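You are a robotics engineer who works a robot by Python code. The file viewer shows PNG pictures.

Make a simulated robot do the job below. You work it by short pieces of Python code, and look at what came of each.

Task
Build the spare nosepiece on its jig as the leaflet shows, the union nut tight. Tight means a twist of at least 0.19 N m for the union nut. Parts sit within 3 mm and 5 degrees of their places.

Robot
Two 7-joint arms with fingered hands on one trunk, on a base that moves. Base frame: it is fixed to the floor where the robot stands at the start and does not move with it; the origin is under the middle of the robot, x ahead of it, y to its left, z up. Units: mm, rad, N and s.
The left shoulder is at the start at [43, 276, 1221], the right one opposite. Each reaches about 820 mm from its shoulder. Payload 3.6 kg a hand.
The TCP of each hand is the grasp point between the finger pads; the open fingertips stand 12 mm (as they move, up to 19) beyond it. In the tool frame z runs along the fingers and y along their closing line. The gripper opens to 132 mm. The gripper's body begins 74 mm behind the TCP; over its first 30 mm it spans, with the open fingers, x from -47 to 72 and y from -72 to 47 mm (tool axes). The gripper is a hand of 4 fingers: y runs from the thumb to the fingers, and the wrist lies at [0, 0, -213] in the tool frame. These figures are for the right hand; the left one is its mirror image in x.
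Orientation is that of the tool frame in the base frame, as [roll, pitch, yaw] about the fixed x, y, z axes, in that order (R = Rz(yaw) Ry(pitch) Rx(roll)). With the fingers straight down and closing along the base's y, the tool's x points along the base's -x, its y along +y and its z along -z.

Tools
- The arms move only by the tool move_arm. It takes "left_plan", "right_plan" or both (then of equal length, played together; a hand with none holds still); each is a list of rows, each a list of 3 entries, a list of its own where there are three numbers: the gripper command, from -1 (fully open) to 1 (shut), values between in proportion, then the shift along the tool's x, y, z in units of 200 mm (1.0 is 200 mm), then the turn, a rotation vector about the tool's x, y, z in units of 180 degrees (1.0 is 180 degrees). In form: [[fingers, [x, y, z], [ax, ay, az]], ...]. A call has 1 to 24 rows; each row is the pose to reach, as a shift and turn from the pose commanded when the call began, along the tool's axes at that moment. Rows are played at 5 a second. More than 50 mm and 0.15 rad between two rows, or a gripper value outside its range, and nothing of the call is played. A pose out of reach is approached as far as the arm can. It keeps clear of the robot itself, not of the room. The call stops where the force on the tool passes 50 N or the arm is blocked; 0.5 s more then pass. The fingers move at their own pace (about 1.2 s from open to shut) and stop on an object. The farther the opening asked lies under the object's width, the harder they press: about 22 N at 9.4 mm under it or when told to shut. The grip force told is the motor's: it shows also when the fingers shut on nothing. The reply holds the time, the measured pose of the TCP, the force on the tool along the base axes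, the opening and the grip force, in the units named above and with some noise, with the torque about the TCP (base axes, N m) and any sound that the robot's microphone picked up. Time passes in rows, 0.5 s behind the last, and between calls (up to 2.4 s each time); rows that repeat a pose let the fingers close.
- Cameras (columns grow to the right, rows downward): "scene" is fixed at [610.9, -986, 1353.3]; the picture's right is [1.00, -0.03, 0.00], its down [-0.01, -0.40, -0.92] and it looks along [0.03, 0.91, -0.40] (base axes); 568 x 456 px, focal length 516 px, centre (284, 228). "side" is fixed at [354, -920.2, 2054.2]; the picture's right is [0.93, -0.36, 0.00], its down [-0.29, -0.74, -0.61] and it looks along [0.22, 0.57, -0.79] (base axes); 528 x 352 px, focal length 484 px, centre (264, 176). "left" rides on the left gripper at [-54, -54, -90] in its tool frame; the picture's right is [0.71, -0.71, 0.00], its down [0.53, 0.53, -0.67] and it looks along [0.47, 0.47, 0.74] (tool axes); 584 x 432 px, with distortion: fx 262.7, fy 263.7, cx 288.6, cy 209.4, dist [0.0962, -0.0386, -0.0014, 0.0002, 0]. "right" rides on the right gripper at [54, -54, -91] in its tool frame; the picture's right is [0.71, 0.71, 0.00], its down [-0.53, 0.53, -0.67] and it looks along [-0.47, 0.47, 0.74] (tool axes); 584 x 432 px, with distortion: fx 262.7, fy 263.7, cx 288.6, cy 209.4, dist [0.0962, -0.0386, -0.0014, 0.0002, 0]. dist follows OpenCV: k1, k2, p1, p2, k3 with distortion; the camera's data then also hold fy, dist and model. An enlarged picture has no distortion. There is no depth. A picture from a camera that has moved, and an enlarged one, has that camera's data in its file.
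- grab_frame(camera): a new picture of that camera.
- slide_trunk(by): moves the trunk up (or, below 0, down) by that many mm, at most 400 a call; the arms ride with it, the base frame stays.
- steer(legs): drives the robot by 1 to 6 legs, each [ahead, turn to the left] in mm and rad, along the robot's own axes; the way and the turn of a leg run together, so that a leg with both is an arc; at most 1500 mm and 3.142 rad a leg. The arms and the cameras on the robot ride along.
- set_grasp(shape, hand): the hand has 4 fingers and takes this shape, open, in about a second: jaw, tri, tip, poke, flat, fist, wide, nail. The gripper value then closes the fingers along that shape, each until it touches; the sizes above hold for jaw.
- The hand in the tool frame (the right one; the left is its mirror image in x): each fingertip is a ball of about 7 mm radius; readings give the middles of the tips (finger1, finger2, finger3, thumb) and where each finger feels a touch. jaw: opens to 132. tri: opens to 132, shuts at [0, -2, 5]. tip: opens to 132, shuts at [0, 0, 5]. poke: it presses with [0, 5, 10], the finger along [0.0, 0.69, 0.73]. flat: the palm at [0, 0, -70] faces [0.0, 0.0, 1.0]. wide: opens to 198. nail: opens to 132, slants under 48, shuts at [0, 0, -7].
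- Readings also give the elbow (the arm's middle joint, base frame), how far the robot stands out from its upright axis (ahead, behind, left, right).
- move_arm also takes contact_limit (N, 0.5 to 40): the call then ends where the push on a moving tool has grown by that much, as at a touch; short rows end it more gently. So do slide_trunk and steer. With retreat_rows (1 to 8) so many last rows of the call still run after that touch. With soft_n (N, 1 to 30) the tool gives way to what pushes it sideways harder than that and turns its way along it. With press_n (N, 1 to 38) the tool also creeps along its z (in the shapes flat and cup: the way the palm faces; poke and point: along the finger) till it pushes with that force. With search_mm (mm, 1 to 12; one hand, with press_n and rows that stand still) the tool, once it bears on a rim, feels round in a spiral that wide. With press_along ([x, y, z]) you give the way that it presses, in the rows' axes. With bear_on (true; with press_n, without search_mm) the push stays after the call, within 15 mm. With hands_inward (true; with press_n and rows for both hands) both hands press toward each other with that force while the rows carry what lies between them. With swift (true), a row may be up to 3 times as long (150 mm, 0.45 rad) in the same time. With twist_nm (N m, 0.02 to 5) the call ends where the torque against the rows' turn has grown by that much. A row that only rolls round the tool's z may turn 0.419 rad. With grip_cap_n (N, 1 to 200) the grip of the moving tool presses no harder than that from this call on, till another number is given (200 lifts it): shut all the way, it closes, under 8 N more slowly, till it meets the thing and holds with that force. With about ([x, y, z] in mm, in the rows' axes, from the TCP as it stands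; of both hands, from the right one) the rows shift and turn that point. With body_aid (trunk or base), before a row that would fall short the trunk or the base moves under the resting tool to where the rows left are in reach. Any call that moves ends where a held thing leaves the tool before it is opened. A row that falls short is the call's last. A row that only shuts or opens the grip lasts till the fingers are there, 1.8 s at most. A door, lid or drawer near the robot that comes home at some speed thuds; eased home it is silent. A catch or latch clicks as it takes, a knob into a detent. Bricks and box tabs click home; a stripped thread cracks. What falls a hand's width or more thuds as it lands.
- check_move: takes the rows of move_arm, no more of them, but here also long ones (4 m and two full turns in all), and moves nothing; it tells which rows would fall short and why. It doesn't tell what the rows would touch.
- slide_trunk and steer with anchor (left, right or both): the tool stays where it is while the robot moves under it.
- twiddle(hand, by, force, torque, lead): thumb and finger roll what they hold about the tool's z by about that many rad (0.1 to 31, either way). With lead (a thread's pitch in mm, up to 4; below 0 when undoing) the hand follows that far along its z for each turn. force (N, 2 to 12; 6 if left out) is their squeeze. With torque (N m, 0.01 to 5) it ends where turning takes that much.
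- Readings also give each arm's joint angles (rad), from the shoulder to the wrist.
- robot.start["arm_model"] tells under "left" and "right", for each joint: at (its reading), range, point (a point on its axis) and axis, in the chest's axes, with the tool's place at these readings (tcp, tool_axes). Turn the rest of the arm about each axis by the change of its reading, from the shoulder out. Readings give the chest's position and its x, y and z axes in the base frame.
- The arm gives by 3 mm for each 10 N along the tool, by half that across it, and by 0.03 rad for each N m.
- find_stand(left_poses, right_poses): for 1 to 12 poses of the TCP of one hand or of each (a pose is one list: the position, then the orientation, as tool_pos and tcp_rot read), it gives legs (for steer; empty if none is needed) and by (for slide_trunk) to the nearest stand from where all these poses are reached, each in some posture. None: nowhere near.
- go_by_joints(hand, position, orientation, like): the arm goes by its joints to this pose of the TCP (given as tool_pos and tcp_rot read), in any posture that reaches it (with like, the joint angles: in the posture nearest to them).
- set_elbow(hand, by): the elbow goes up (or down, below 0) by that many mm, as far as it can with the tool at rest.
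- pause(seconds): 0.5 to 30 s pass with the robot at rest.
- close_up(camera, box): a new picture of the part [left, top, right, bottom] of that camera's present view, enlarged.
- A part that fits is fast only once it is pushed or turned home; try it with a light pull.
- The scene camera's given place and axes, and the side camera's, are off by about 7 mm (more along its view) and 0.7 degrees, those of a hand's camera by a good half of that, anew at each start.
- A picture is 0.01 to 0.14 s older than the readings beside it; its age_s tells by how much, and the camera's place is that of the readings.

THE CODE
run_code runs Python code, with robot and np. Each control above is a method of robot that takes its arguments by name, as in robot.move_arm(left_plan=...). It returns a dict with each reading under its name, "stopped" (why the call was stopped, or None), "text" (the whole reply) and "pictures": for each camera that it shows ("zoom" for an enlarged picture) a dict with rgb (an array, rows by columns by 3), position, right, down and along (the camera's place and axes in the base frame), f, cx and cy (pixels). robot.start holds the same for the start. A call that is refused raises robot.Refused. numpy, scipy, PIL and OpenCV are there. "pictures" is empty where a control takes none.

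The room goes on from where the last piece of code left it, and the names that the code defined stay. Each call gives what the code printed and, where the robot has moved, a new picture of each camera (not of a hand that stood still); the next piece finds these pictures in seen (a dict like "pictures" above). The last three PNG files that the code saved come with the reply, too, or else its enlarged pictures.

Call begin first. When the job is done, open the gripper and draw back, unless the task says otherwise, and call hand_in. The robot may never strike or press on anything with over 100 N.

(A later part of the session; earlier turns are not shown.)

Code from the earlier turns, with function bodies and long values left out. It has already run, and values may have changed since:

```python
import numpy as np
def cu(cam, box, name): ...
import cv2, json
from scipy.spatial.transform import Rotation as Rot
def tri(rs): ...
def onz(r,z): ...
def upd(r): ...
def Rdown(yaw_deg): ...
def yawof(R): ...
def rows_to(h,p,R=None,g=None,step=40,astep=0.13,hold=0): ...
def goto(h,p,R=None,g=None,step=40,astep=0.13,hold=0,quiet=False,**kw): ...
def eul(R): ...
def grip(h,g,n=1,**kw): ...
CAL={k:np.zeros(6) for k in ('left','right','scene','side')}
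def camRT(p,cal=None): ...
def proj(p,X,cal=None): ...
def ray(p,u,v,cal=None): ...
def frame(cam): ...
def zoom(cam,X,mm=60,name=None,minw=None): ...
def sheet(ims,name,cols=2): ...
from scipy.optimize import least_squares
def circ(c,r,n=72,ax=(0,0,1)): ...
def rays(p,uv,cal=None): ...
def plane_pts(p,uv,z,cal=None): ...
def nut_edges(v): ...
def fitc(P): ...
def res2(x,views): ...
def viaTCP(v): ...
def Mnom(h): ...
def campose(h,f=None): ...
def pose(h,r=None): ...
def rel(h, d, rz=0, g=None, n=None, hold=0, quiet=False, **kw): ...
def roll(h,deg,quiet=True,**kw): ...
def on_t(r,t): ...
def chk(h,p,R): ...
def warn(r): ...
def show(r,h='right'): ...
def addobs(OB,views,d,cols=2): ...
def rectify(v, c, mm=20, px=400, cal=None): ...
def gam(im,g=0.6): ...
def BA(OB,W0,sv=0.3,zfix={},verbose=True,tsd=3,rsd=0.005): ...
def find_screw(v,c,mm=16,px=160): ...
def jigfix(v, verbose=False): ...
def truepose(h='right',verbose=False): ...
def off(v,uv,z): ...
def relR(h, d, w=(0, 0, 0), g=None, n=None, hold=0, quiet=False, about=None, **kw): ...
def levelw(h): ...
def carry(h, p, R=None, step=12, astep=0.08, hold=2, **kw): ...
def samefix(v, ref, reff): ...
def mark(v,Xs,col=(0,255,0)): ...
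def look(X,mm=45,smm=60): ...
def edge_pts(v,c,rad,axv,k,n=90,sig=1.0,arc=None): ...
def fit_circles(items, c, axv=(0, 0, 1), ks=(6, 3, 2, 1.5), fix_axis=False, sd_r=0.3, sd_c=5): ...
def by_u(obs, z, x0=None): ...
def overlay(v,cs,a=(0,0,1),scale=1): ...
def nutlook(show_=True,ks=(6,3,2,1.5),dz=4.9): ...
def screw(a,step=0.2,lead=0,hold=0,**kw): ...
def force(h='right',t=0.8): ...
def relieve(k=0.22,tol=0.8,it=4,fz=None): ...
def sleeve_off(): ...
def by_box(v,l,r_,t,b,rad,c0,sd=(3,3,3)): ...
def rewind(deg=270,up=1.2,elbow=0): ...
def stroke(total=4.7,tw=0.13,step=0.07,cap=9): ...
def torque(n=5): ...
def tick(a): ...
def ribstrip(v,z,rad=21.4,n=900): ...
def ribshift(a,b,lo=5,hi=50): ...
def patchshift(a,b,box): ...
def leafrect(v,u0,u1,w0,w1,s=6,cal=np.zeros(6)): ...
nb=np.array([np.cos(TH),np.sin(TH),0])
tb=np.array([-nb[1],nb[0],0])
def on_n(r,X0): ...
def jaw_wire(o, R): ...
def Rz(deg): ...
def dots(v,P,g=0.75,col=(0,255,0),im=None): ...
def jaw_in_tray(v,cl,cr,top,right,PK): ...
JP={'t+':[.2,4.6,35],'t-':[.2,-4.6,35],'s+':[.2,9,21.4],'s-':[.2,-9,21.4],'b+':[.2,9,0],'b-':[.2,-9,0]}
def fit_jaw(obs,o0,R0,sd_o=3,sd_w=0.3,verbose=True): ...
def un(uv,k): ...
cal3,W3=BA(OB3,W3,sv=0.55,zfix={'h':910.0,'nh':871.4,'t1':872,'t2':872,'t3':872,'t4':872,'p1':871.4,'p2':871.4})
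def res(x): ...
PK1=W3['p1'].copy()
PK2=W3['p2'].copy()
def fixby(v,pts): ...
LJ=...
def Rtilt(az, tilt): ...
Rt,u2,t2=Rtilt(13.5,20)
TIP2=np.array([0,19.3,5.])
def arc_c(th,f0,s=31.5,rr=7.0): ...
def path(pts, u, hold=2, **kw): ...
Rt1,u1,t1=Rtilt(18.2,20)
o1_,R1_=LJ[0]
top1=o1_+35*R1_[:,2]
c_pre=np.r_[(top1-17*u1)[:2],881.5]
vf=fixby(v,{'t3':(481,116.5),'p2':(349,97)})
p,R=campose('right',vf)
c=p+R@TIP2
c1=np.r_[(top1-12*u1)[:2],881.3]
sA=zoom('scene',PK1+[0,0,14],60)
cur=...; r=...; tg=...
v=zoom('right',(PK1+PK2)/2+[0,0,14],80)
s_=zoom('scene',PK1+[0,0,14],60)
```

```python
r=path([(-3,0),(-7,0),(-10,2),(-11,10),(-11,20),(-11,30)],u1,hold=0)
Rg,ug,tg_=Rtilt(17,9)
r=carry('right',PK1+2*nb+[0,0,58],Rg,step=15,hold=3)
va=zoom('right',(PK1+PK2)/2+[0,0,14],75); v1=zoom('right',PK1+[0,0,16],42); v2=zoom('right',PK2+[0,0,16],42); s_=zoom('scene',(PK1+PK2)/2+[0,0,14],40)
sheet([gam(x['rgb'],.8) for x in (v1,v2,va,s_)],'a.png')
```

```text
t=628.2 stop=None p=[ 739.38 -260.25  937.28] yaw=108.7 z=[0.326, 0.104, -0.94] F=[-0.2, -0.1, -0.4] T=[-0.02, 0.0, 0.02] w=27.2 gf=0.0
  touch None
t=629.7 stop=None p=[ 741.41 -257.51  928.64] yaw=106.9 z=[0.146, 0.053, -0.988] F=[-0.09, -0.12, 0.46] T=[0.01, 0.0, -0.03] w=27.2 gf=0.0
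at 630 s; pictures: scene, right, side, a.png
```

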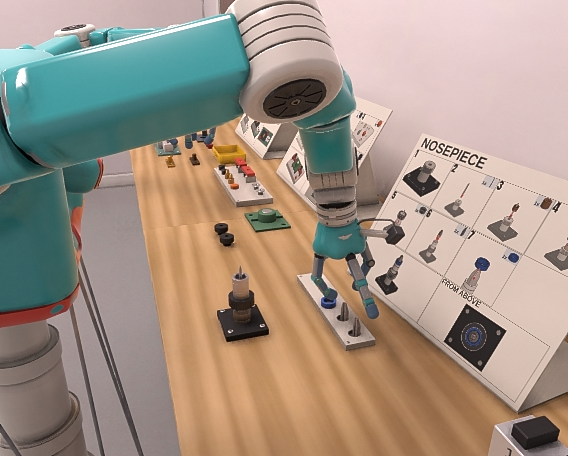

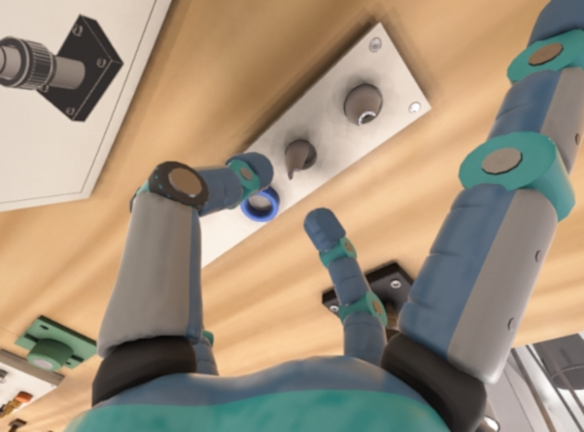

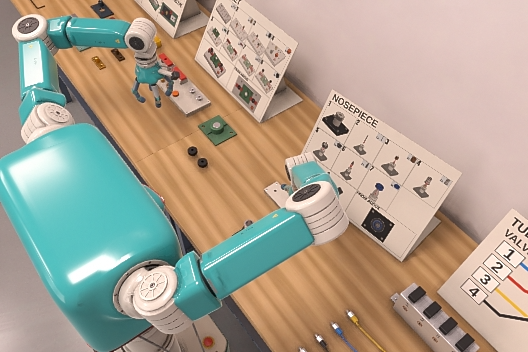

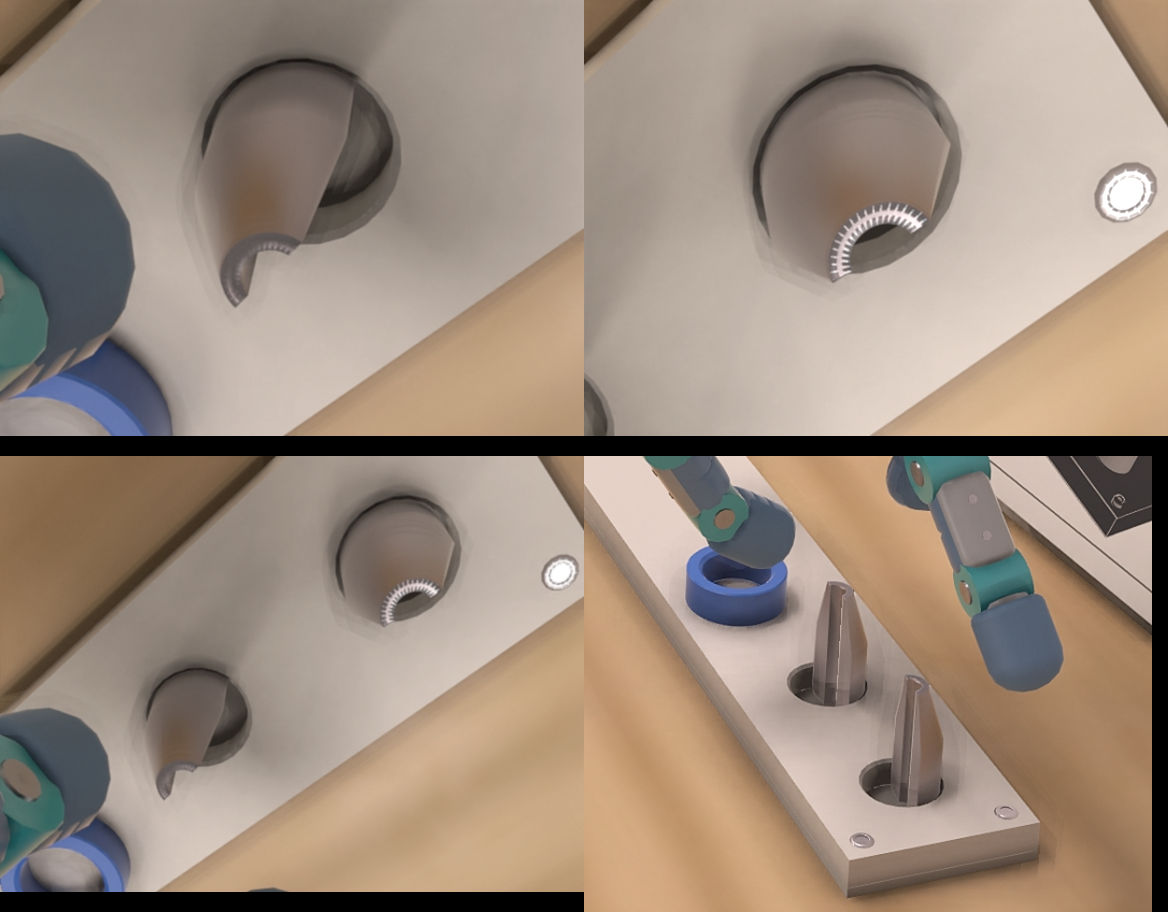

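```python
vaf=fixby(va,{'t3':(560,116),'p2':(398,97),'p1':(199,261)}); v1f=samefix(v1,va,vaf); v2f=samefix(v2,va,vaf)
def upright(obs,PK,az=15.):
    def res(x):
        R=Rz(x[2]); o=np.r_[x[:2],865.4]; out=[]
        for v,k,uv in obs: out+=list((proj(v,R@np.array(JP[k])+o)[0]-uv)/(2 if v['cam']!='scene' else 1.5))
        return out
    s=least_squares(res,[PK[0],PK[1],az]); o=np.r_[s.x[:2],865.4]
    print('centre',o,'from pocket n,t',((o-PK)@nb).round(2),((o-PK)@tb).round(2),'az',s.x[2].round(1),'res',s.fun); return o,Rz(s.x[2])
JA=upright([(v1f,'t+',(236,307)),(v1f,'t-',(301,245)),(s_,'t+',(244,126)),(s_,'t-',(259,143))],PK1)
JB=upright([(v2f,'t+',(250,282)),(v2f,'t-',(346,224)),(s_,'t+',(321,218)),(s_,'t-',(330,237))],PK2)
P=np.vstack([jaw_wire(*JA),jaw_wire(*JB),circ(PK1,10.2,30),circ(PK2,10.2,30)])
sheet([dots(x,P) for x in (v1f,v2f,s_)],'a.png',3)
```

```text
shift [-0.66 -0.25 -0.48]
centre [ 741.15 -258.5   865.4 ] from pocket n,t 0.27 0.13 az 20.9 res [-0.66  0.61  1.36 -0.65 -0.67 -1.72  1.14 -1.2 ]
centre [ 752.83 -301.71  865.4 ] from pocket n,t 0.33 0.46 az 7.5 res [-0.68  0.1   0.99 -0.06 -0.62 -1.31  0.84 -0.04]
at 630 s; pictures: a.png
```

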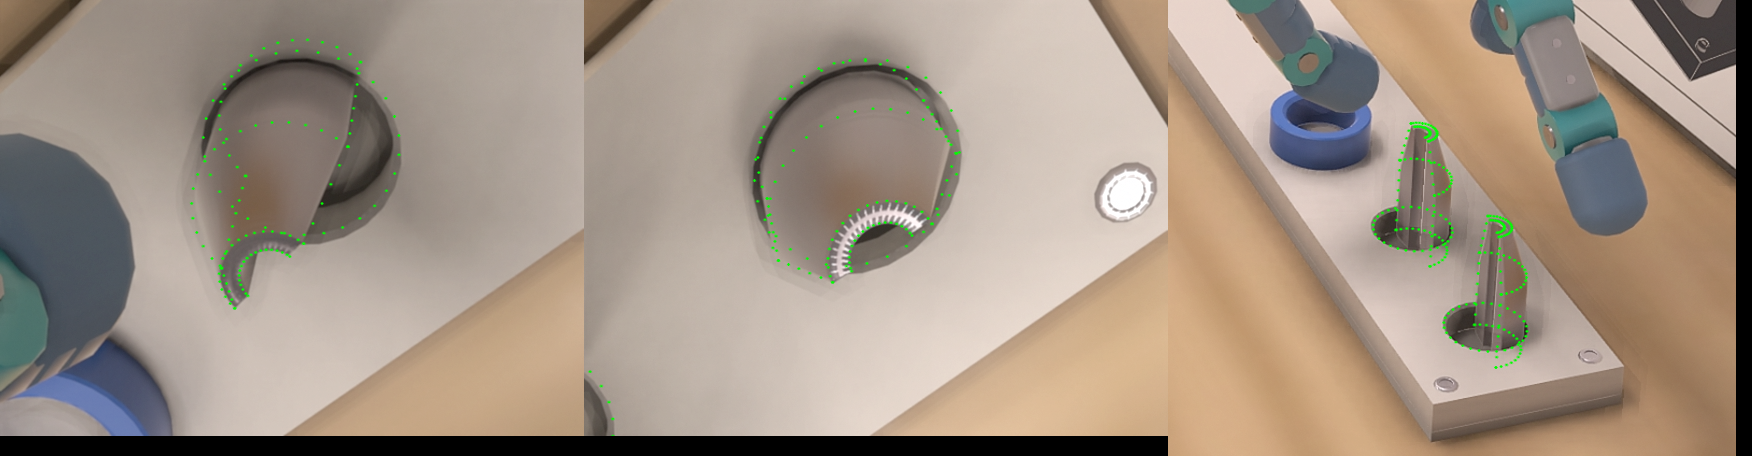

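```python
Rg,ug,tg_=Rtilt(21.3,9)
cg=JA[0]+3.3*ug+[0,0,27.8]; Pg=cg-5*Rg[:,2]
p,R=campose('right',vaf)
r=relR('right',Pg+[0,0,12]-p,Rot.from_matrix(Rg@R.T).as_rotvec(),n=6,hold=2,contact_limit=1.5)
v=zoom('right',(PK1+PK2)/2+[0,0,14],80)
sheet([dots(v,np.vstack([jaw_wire(*JA),circ(PK2,10.2,30),[W3['t3']]]))],'a.png')
```

```text
t=631.5 stop=None p=[ 744.63 -259.67  910.68] yaw=111.2 z=[0.144, 0.054, -0.988] F=[0.07, -0.01, 0.4] T=[-0.02, 0.01, -0.02] w=27.2 gf=0.0
at 632 s; pictures: scene, right, side, a.png
```

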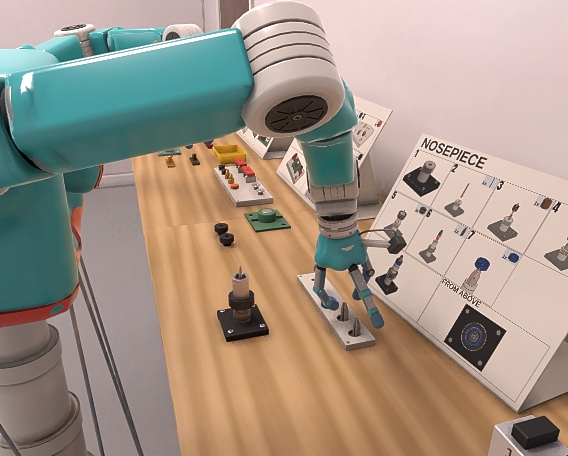

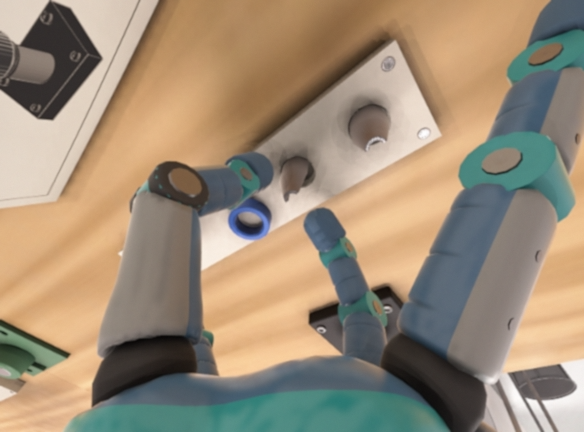

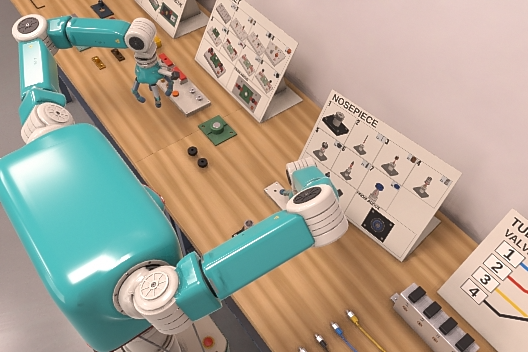

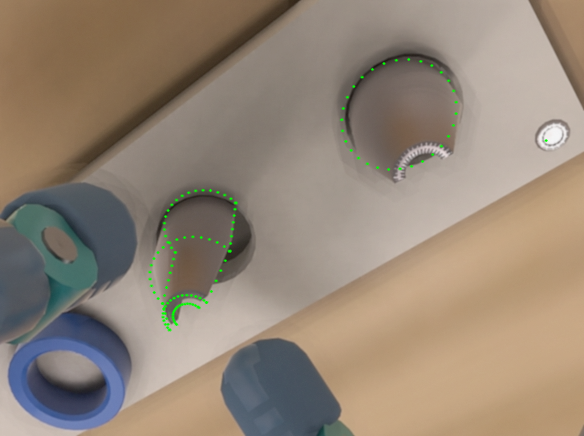

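```python
def fixpts(v,pts,s_t=0.8):
    c0=CAL[v['cam']]
    def res(x): return np.r_[np.concatenate([(proj(v,X,c0+x)[0]-u)/1.0 for X,u in pts]),x[:3]/s_t,x[3:]/0.001]
    s=least_squares(res,np.zeros(6),x_scale=[1,1,1,.002,.002,.002]); w=dict(v); Rc,o=camRT(v,s.x); w['position']=o; w['right'],w['down'],w['along']=Rc.T; print('shift',o-v['position'],'res',s.fun[:-6]); return w
def jp(J,k): return J[1]@np.array(JP[k])+J[0]
vf=fixpts(v,[(W3['t3'],(553,134)),(jp(JA,'t+'),(172,324)),(jp(JA,'t-'),(212,297)),(jp(JB,'t+'),(398,183)),(jp(JB,'t-'),(454,153))])
p,R=campose('right',vf); print(Pg-p)
r=relR('right',Pg-p,n=6,hold=2,contact_limit=1.5)
r=grip('right',0.76,2,grip_cap_n=6); print(r['right_grip_width'],r['right_fingertips'],r.get('right_touch'))
v=zoom('right',(PK1+PK2)/2+[0,0,14],85); vA0=zoom('right',PK1+[0,0,20],42); s_=zoom('scene',PK1+[0,0,20],40)
sheet([dots(v,np.vstack([jaw_wire(*JA),circ(PK2,10.2,30),[W3['t3']]])),gam(vA0['rgb'],.8),s_],'a.png',3)
```

```text
shift [-1.12  1.35 -0.3 ] res [ 0.63 -1.03  1.66  0.04 -0.96 -1.16 -2.41 -0.26  1.09  2.3 ]
[ -0.02   0.75 -12.24]
t=633.3 stop=None p=[ 745.2  -257.76  899.66] yaw=111.2 z=[0.143, 0.052, -0.988] F=[0.03, -0.33, 0.24] T=[0.0, -0.02, 0.0] w=27.2 gf=0.1
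14.6 [[95.5, 0.5, -9.2], [-0.1, 13.0, 5.1], [-93.9, -0.3, -7.0], [-0.4, -14.2, 4.9]] None
at 635 s; pictures: scene, right, side, a.png
```

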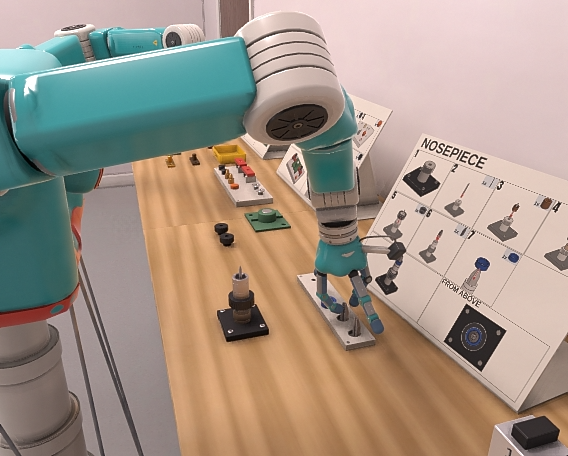

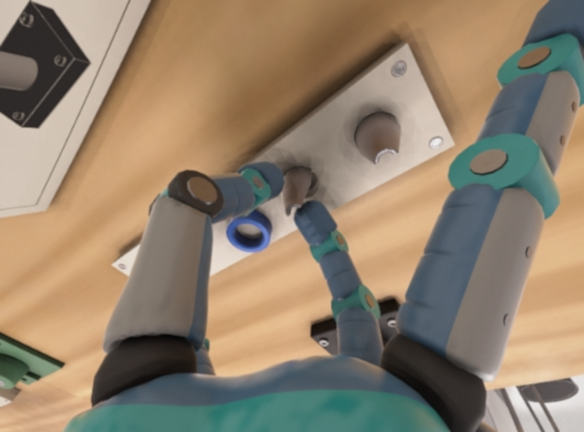

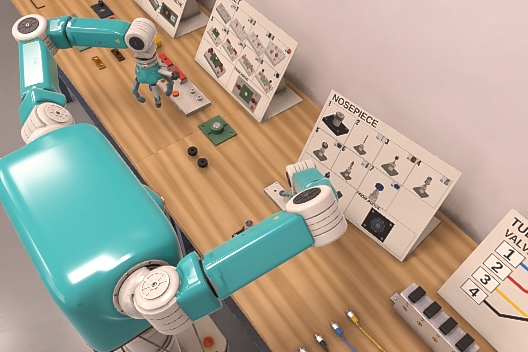

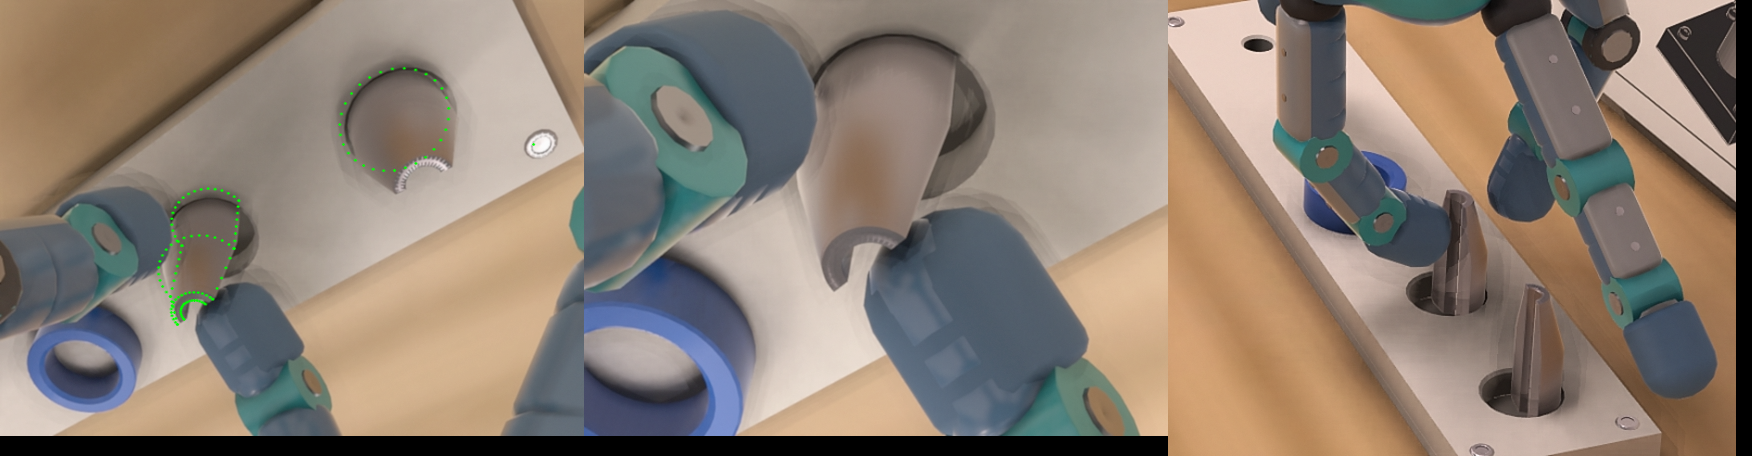

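```python
vf=fixpts(v,[(W3['t3'],(541,143.5)),(jp(JB,'t+'),(396,193)),(jp(JB,'t-'),(454,165))]+[(jp(JA,k),proj(v,np.add(*ray(vA0,*uv)))[0]) for k,uv in(('t+',(251,292)),('t-',(323,238)))])
p,R=campose('right',vf); d=Pg-p; print(d, d@ug, d@tg_)
r=relR('right',d,n=2,hold=2,contact_limit=1.5)
r=grip('right',1.0,5,grip_cap_n=6); show(r); print(r['right_fingertips'],r.get('right_touch'))
vA1=zoom('right',PK1+[0,0,20],42); s1=zoom('scene',PK1+[0,0,20],40)
sheet([gam(vA1['rgb'],.8),s1],'a.png')
```

```text
shift [-0.72  1.21 -0.88] res [ 0.39 -2.6  -0.74  0.16 -0.63  2.65  0.18 -0.69  0.84 -0.05]
[-0.91 -1.08 -0.71] -1.2387672644914645 -0.6808567158247412
t=635.6 stop=None p=[ 743.34 -258.96  898.79] yaw=111.2 z=[0.144, 0.053, -0.988] F=[-0.09, 0.1, -0.28] T=[0.0, -0.04, -0.01] w=15.5 gf=0.1
t=637.7 stop=None p=[ 743.34 -258.94  898.69] yaw=111.2 z=[0.144, 0.053, -0.988] F=[-0.04, -0.07, 0.13] T=[-0.02, 0.0, 0.02] w=1.4 gf=5.8
[[77.2, 0.2, 2.4], [-0.5, 7.6, 5.0], [-77.7, 0.0, 2.8], [0.0, -5.6, 4.6]] [None, [0.3, 4.0, 5.1], None, [0.4, -1.7, 6.9]]
at 638 s; pictures: scene, right, side, a.png
```

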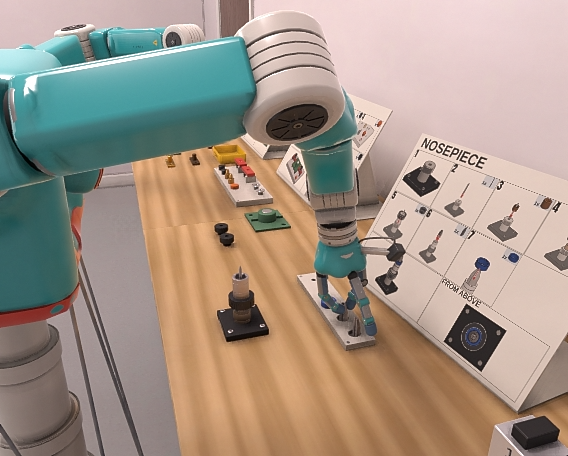

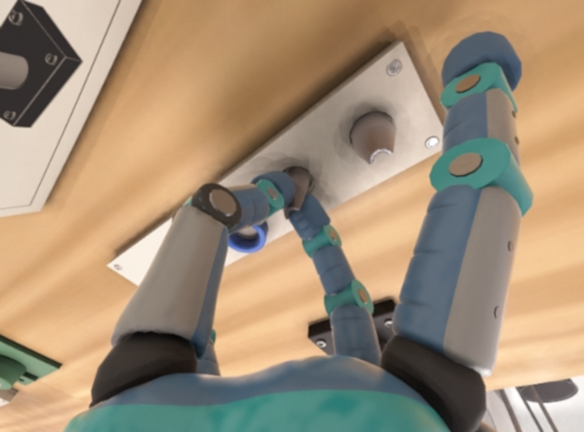

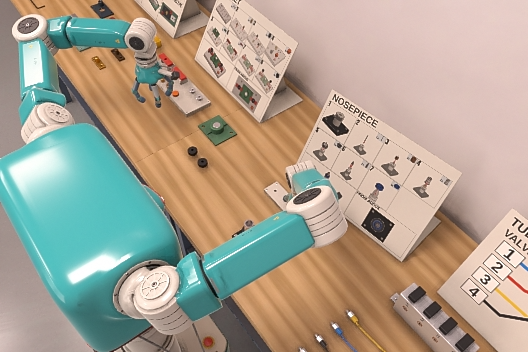

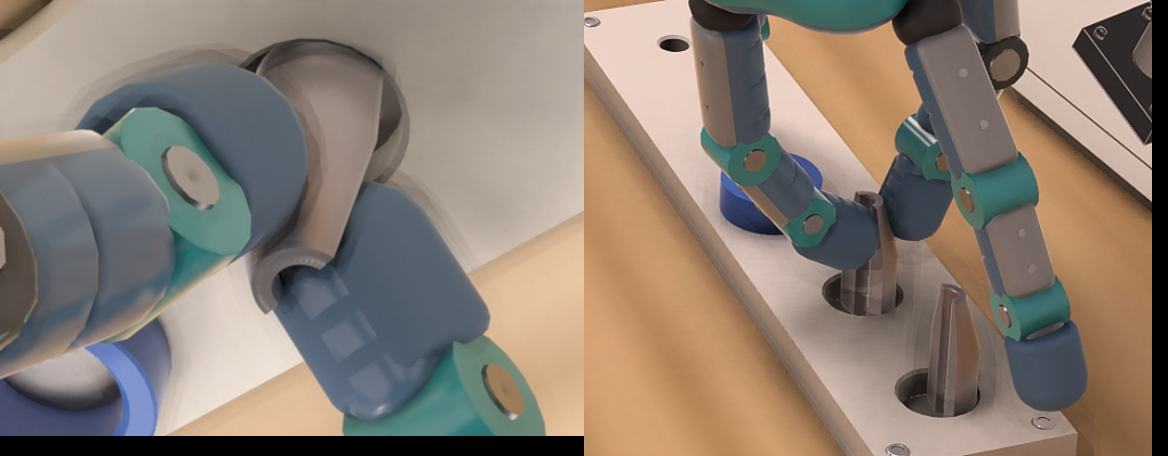

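```python
r=relR('right',[0,0,3.5],n=4,hold=2); print(r.get('right_touch'))
X=pose('right')[0]-[0,0,6]
b1=zoom('right',X,42); r=upd(robot.pause(seconds=8)); show(r); b2=zoom('right',X,42); s1=zoom('scene',PK1+[0,0,20],40)
print(patchshift(b1,b2,(230,200,370,340)))
sheet([gam(b1['rgb'],.8),gam(b2['rgb'],.8),s1],'a.png',3)
```

```text
t=639.0 stop=None p=[ 743.28 -259.81  902.81] yaw=111.3 z=[0.142, 0.053, -0.988] F=[-0.2, 0.11, -0.45] T=[0.0, 0.04, -0.03] w=1.4 gf=6.4
[None, [0.1, 4.1, 4.9], None, [0.1, -2.2, 5.2]]
t=647.0 stop=None p=[ 743.38 -259.81  902.71] yaw=111.2 z=[0.142, 0.053, -0.988] F=[-0.06, -0.04, -0.27] T=[0.01, 0.01, 0.0] w=1.4 gf=5.8
((-0.013885588949577254, -2.4728872390180783), 0.8778874533779827)
at 647 s; pictures: scene, right, side, a.png
```

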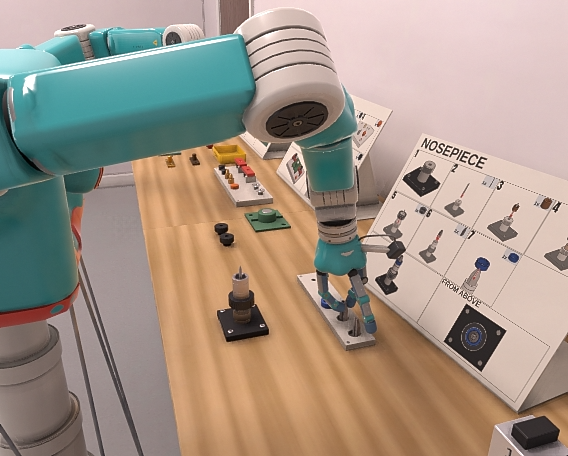

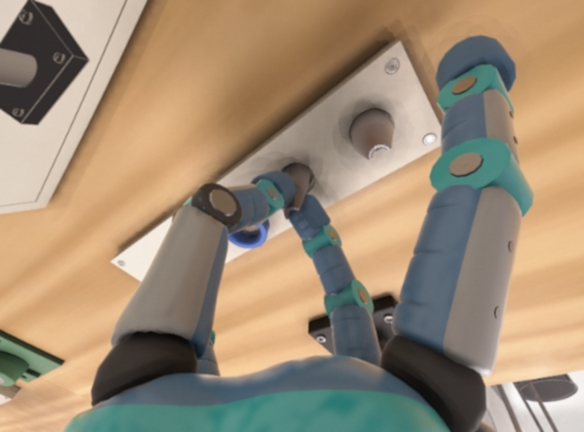

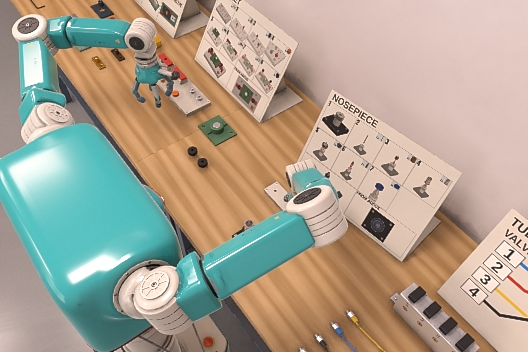

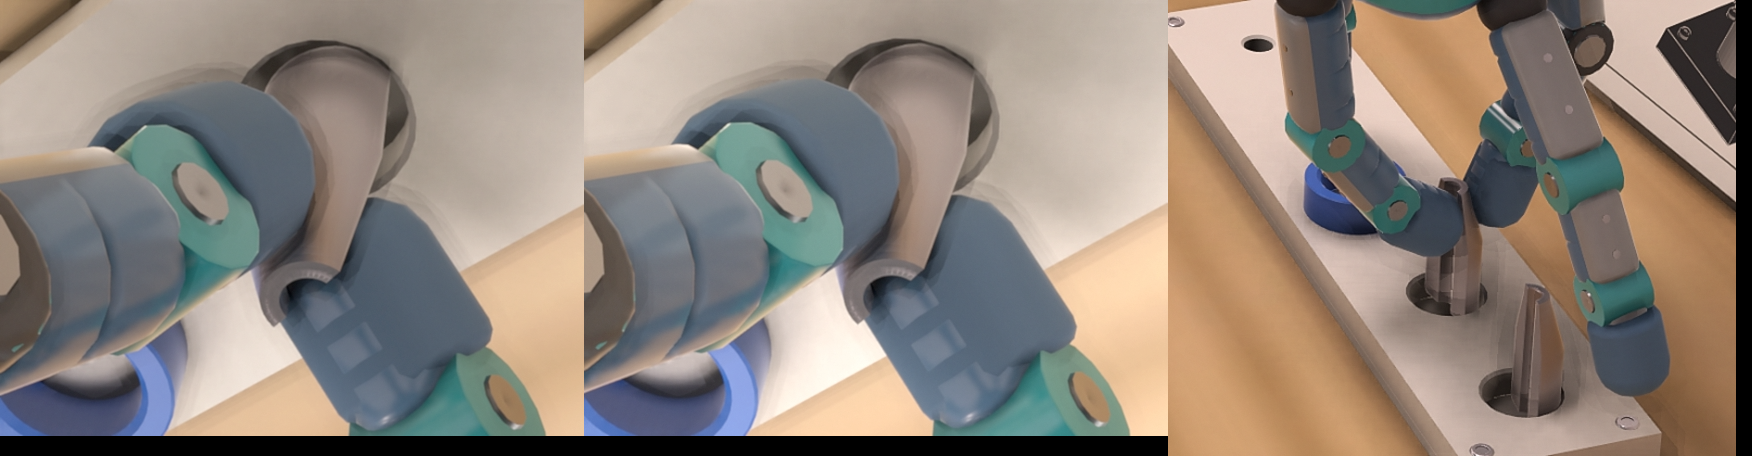

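```python
r=relR('right',[0,0,8],n=5,hold=0)
p,R=pose('right')
r=carry('right',[735,-272,925],step=8,hold=0)
if not r['stopped']:
    R1=Rz(83)@R; r=carry('right',[718,-295,925],R1,step=10,astep=0.11,hold=0)
if not r['stopped']:
    R2=Rz(166.7)@R; uB=JB[1][:,0]; tB=JB[1][:,1]
    r=carry('right',JB[0]-(3.3+22)*uB+[0,0,58],R2,step=10,astep=0.11,hold=3); print(r['right_elbow'],r['right_joint angles'],r.get('right_touch'))
X=pose('right')[0]-[0,0,12]
v=zoom('right',(X+PK2)/2,80); vA=zoom('right',X,42); s1=zoom('scene',(X+PK2)/2,40)
sheet([dots(v,np.vstack([jaw_wire(*JB),[W3['t3'],W3['t4']]])),gam(vA['rgb'],.8),gam(s1['rgb'],.8)],'a.png',3)
```

```text
t=648.3 stop=None p=[ 744.08 -259.63  909.95] yaw=111.2 z=[0.143, 0.053, -0.988] F=[0.2, -0.7, -0.3] T=[-0.03, -0.03, 0.01] w=1.4 gf=6.1
t=649.5 stop=None p=[ 736.   -270.57  924.07] yaw=111.3 z=[0.144, 0.053, -0.988] F=[0.7, 0.8, 0.2] T=[0.03, -0.01, 0.0] w=1.4 gf=6.0
t=653.9 stop=None p=[ 714.77 -295.46  925.85] yaw=-166.1 z=[-0.035, 0.145, -0.989] F=[-0.1, -0.1, 0.2] T=[0.03, -0.02, 0.01] w=1.4 gf=5.3
t=658.6 stop=None p=[ 728.21 -305.64  923.35] yaw=-81.8 z=[-0.147, -0.015, -0.989] F=[0.32, -0.05, -0.71] T=[-0.02, -0.02, -0.02] w=2.0 gf=6.1
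[637.3, -540.3, 1243.3] [1.541, 0.744, -1.709, 1.415, -1.262, 1.236, -2.129] [None, [-0.8, 3.8, 5.4], None, [-0.3, -1.4, 5.9]]
at 659 s; pictures: scene, right, side, a.png
```

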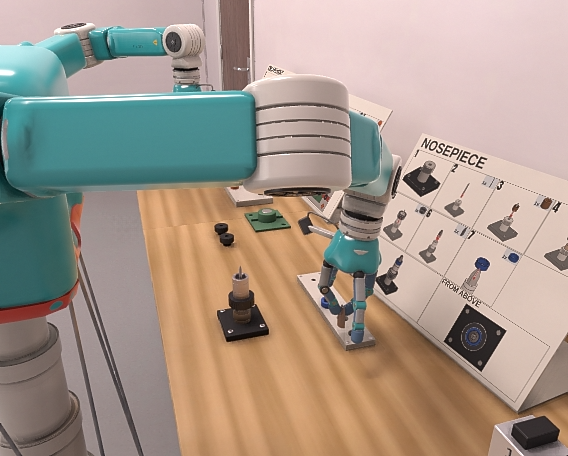

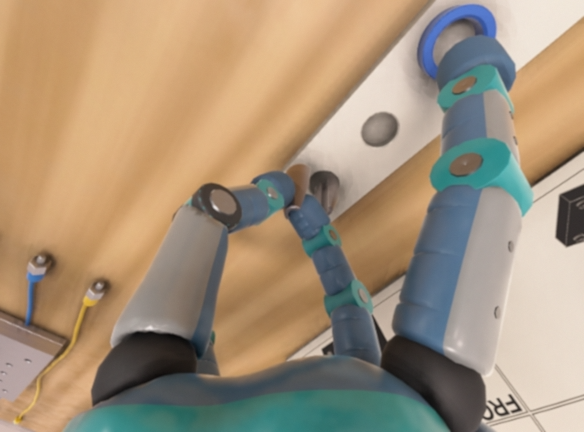

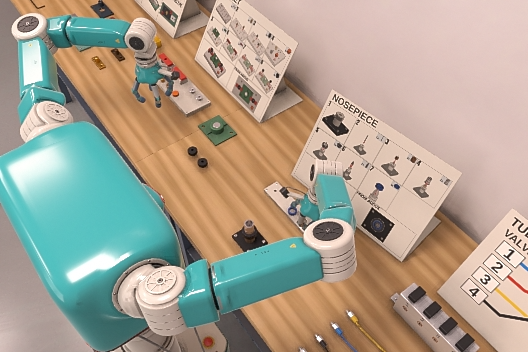

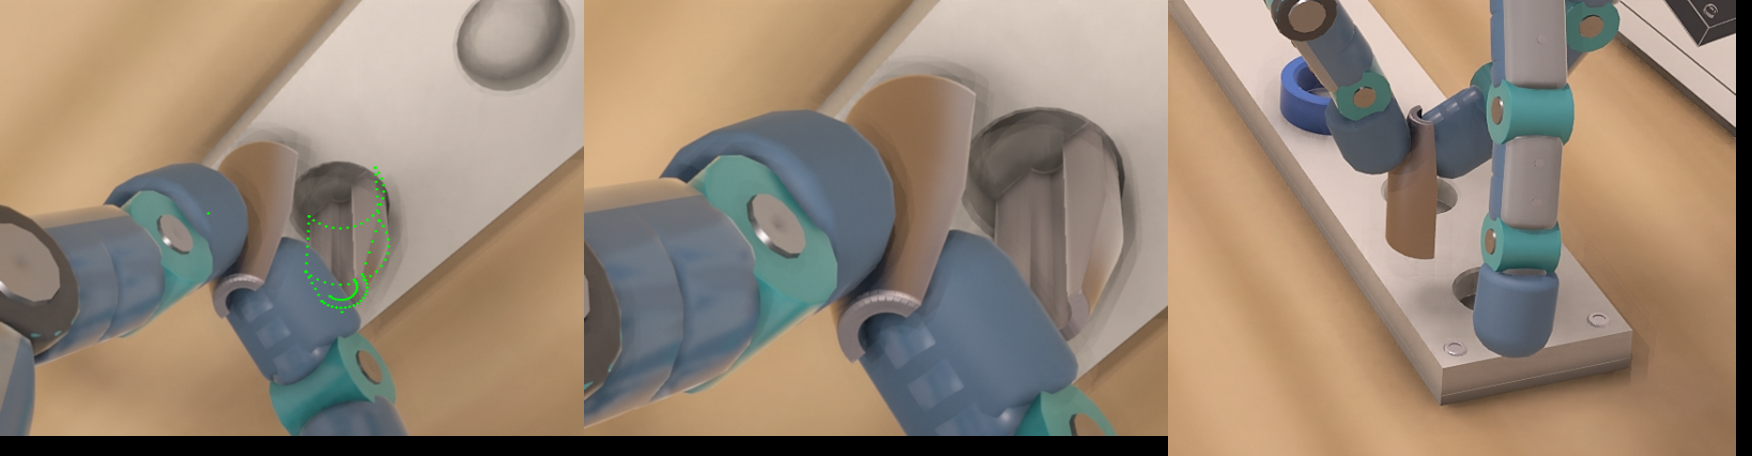

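```python
pc=by_box(vA,386,549,106,None,10.2,PK2,sd=(2,2,0.5)); print('pocket seen at',pc-PK2)
def shifted(v,d):
    w=dict(v); w['position']=np.array(v['position'])+d; return w
vAf=shifted(vA,PK2-pc); print(proj(vAf,jp(JB,'t+')),proj(vAf,jp(JB,'b+')))
p,R=campose('right',vAf)
RA0=Rz(188); oA0=p+[0,0,-33]+3.3*uB
obsA=[(vAf,'t+',(269,362)),(vAf,'t-',(339,303)),(vAf,'b-',(391,93)),(vAf,'s-',(382,200)),(s1,'t-',(250,106)),(s1,'t+',(265,124)),(s1,'b+',(267,258))]
oA,RA=fit_jaw(obsA,oA0,RA0)
print('in tool',R.T@(oA-p),'rel B: u,t',(oA-JB[0])@uB,(oA-JB[0])@tB,'tilt u,t deg',np.degrees(RA[:,2]@uB),np.degrees(RA[:,2]@tB))
sheet([dots(vAf,np.vstack([jaw_wire(oA,RA),jaw_wire(*JB)])),dots(s1,jaw_wire(oA,RA))],'a.png')
```

```text
pocket seen at [0.33 1.25 0.08]
[[507.83 288.15]] [[527.14 115.15]]
bottom [ 732.56 -306.51  890.67] axis [-0.014, -0.003, 1.0] lean 0.8 split [0.25, -0.968, 0.001] split az-90 -165.5 rms 0.76
in tool [-0.48  9.44 31.55] rel B: u,t -20.72525743482842 -2.100846494862956 tilt u,t deg -0.8270072266572907 -0.05519272522732715
at 659 s; pictures: a.png
```

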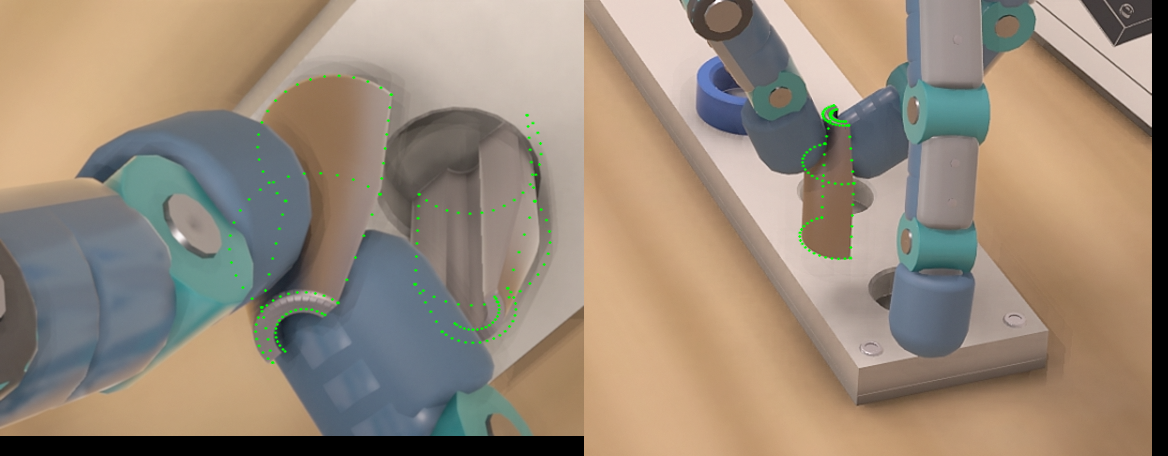

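```python
w=np.cross(RA[:,2],[0,0,1])+np.array([0,0,np.radians(-4)])
inA=R.T@(oA-p); RinA=R.T@RA
tgt=JB[0]-7*uB; tgt[2]=886
r=relR('right',tgt-oA,w,n=8,hold=2,about=inA,contact_limit=1.5)
X=pose('right')[0]-[0,0,18]
vA=zoom('right',X,50); s1=zoom('scene',(X+PK2)/2,40)
sheet([gam(vA['rgb'],.8),cv2.resize(gam(s1['rgb'],.8)[100:400,130:440],None,fx=2,fy=2,interpolation=cv2.INTER_CUBIC)],'a.png')
```

```text
t=660.8 stop=None p=[ 741.44 -300.51  917.48] yaw=-85.5 z=[-0.166, -0.005, -0.986] F=[-0.23, -0.12, 0.25] T=[-0.01, -0.03, 0.0] w=1.9 gf=6.3
at 661 s; pictures: scene, right, side, a.png
```

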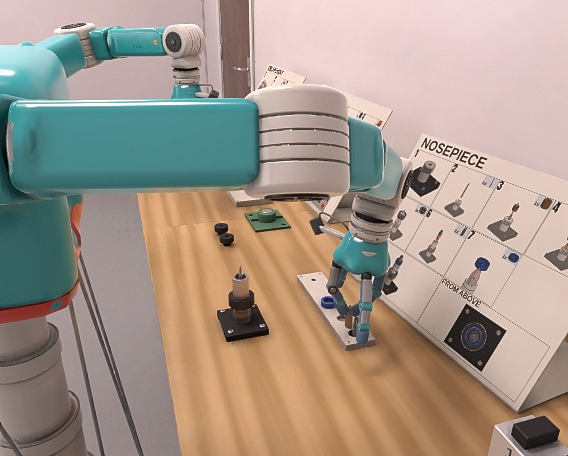

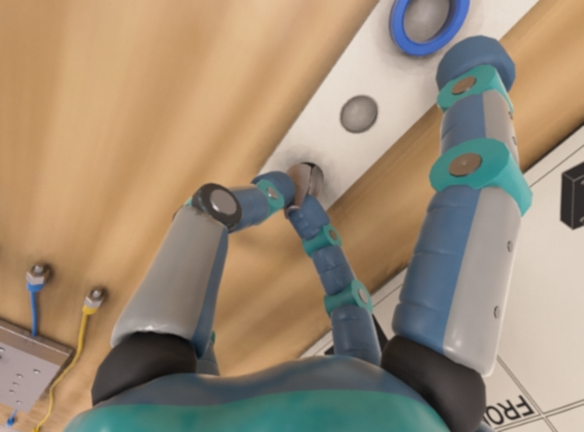

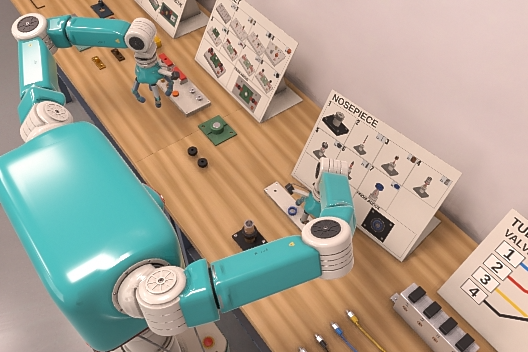

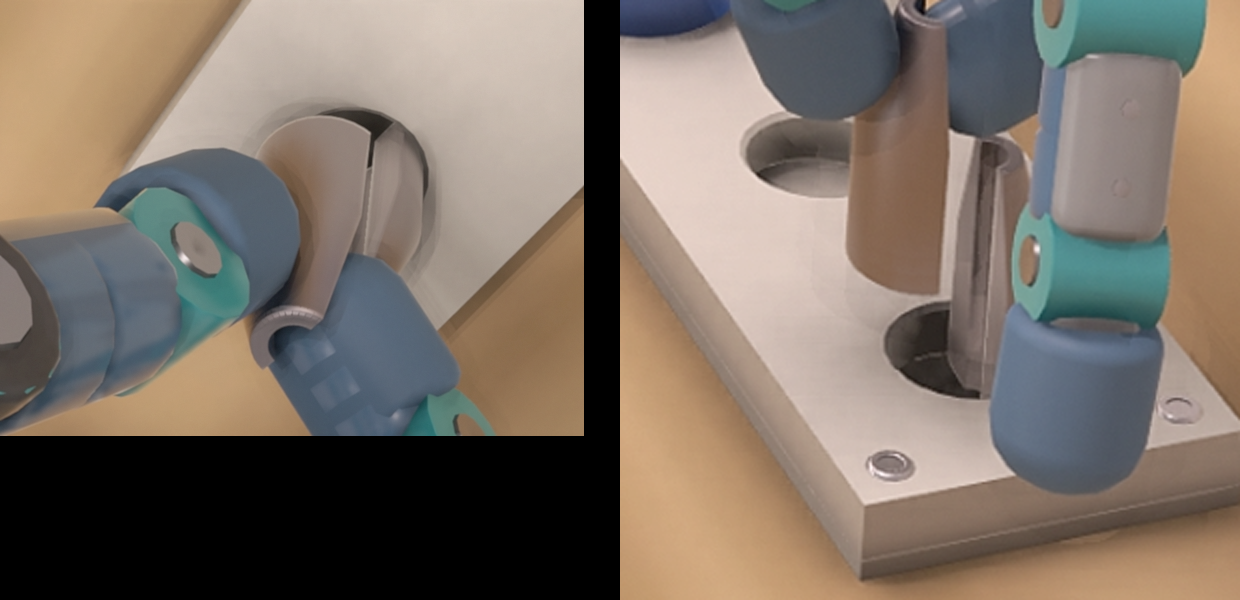

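```python
def fit_jaw2(pts,lines,o0,R0,sd_o=(3,3,3),sd_w=(.3,.3,.3),verbose=True):
    def res(x):
        R=Rot.from_rotvec(x[3:]).as_matrix()@R0; out=[]
        for v,k,uv in pts:
            q=proj(v,R@np.array(JP[k],float)+x[:3])[0]; w=(0.4 if k[0]=='s' else 1)/(2 if v['cam']!='scene' else 0.8); out+=list((q-uv)*w)
        for v,k1,k2,uv in lines:
            a,b=proj(v,np.array([JP[k1],JP[k2]],float)@R.T+x[:3]); t=(b-a)/np.linalg.norm(b-a); d=np.array(uv)-a; out.append((d[0]*t[1]-d[1]*t[0])/(1 if v['cam']!='scene' else 0.4))
        return np.r_[out,(x[:3]-o0)/np.array(sd_o),x[3:]/np.array(sd_w)]
    s=least_squares(res,np.r_[o0,0,0,0],x_scale=[1,1,1,.05,.05,.05],loss='soft_l1'); R=Rot.from_rotvec(s.x[3:]).as_matrix()@R0
    if verbose: print('bottom',s.x[:3],'tilt n,t deg',np.degrees([R[:,2]@nb,R[:,2]@tb]),'az',(np.degrees(np.arctan2(R[1,0],R[0,0]))%360).round(1),'res',s.fun[:-6].round(1))
    return s.x[:3],R
sc=lambda x,y:(130+(x-620)/2,100+y/2)
JB2=fit_jaw2([(s1,'t+',sc(975,135)),(s1,'t-',sc(996,168)),(v2f,'t+',(250,282)),(v2f,'t-',(346,224))],[(s1,'b+','s+',sc(950,300)),(s1,'b-','s-',sc(992,340)),(v2f,'b-','s-',(366,143))],JB[0],JB[1],sd_o=(2,2,.1),sd_w=(.003,.003,.3))
pc=by_box(vA,None,431,107,None,10.2,PK2,sd=(1,1,0.5)); print('pocket seen at',pc-PK2); vAf=shifted(vA,PK2-pc); print(proj(vAf,jp(JB2,'b+')))
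p,R=campose('right',vAf)
oA,RA=fit_jaw2([(vAf,'t+',(269,367)),(vAf,'t-',(325,322)),(vAf,'b-',(370,133)),(vAf,'s-',(364,222)),(s1,'b+',sc(939,293)),(s1,'t+',sc(946,22))],[(s1,'b+','s+',sc(946,200))],p+R@inA,R@RinA)
uB=JB2[1][:,0]; tB=JB2[1][:,1]
print('in tool',R.T@(oA-p),'rel B: u,t',(oA-JB2[0])@uB,(oA-JB2[0])@tB,'B from pocket',(JB2[0]-PK2)@uB,(JB2[0]-PK2)@tB)
P=np.vstack([jaw_wire(oA,RA),jaw_wire(*JB2),circ(PK2,10.2,30)])
sheet([dots(vAf,P),cv2.resize(dots(s1,P)[100:400,130:440],None,fx=2,fy=2,interpolation=cv2.INTER_CUBIC)],'a.png')
```

```text
bottom [ 752.56 -301.77  865.38] tilt n,t deg [ 0.21 -0.05] az 6.1 res [-0.6 -3.6 -0.9  2.  -0.4  0.1  1.8  1.1  0.4  1.3  0.2]
pocket seen at [-0.43  0.85 -0.1 ]
[[409.36 114.67]]
bottom [ 745.51 -301.11  885.68] tilt n,t deg [0.76 0.44] az 189.7 res [-0.5  1.3  1.  -2.6 -0.2  0.4 -0.3 -0.2 -0.1 -1.2  0.1  1.5 -0. ]
in tool [-0.26  8.88 30.85] rel B: u,t -7.017769322868132 1.4105795171003706 B from pocket 0.00697283133540532 0.4799294028012964
at 661 s; pictures: a.png
```

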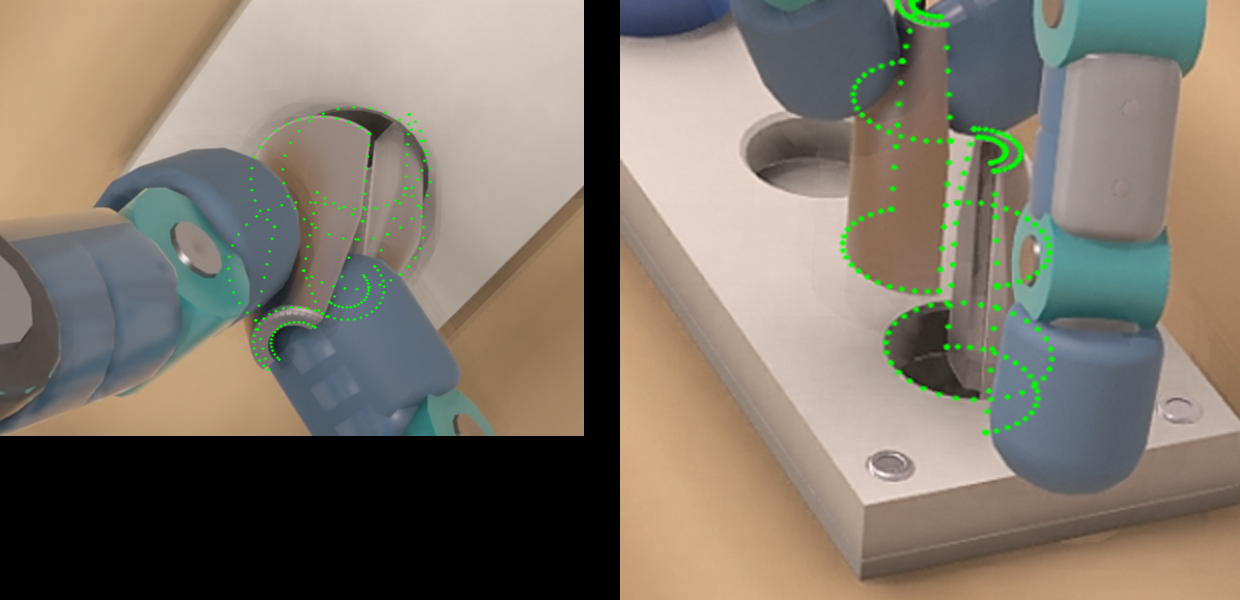

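```python
inA=R.T@(oA-p); RinA=R.T@RA
w=np.cross(RA[:,2],[0,0,1])*0.8+np.array([0,0,np.radians(-2.7)])
r=relR('right',5.3*uB-1.4*tB+[0,0,-0.8],w,n=8,hold=2,about=inA,contact_limit=1.5); print(r.get('right_touch'))
def pairview():
    X=PK2+[0,0,20]
    vA=zoom('right',X,36); s1=zoom('scene',X,40)
    sheet([cv2.resize(gam(vA['rgb'],.8)[30:330,140:450],None,fx=2,fy=2,interpolation=cv2.INTER_CUBIC),cv2.resize(gam(s1['rgb'],.8)[70:370,130:440],None,fx=2,fy=2,interpolation=cv2.INTER_CUBIC)],'a.png')
    return vA,s1
vA,s1=pairview()
```

```text
t=663.0 stop=None p=[ 748.31 -303.21  918.02] yaw=-88.4 z=[-0.151, 0.01, -0.988] F=[0.12, -0.11, 0.13] T=[-0.02, 0.02, 0.0] w=1.5 gf=6.3
[None, [-0.1, 4.9, 6.4], None, [-0.6, -1.9, 6.2]]
at 663 s; pictures: scene, right, side, a.png
```

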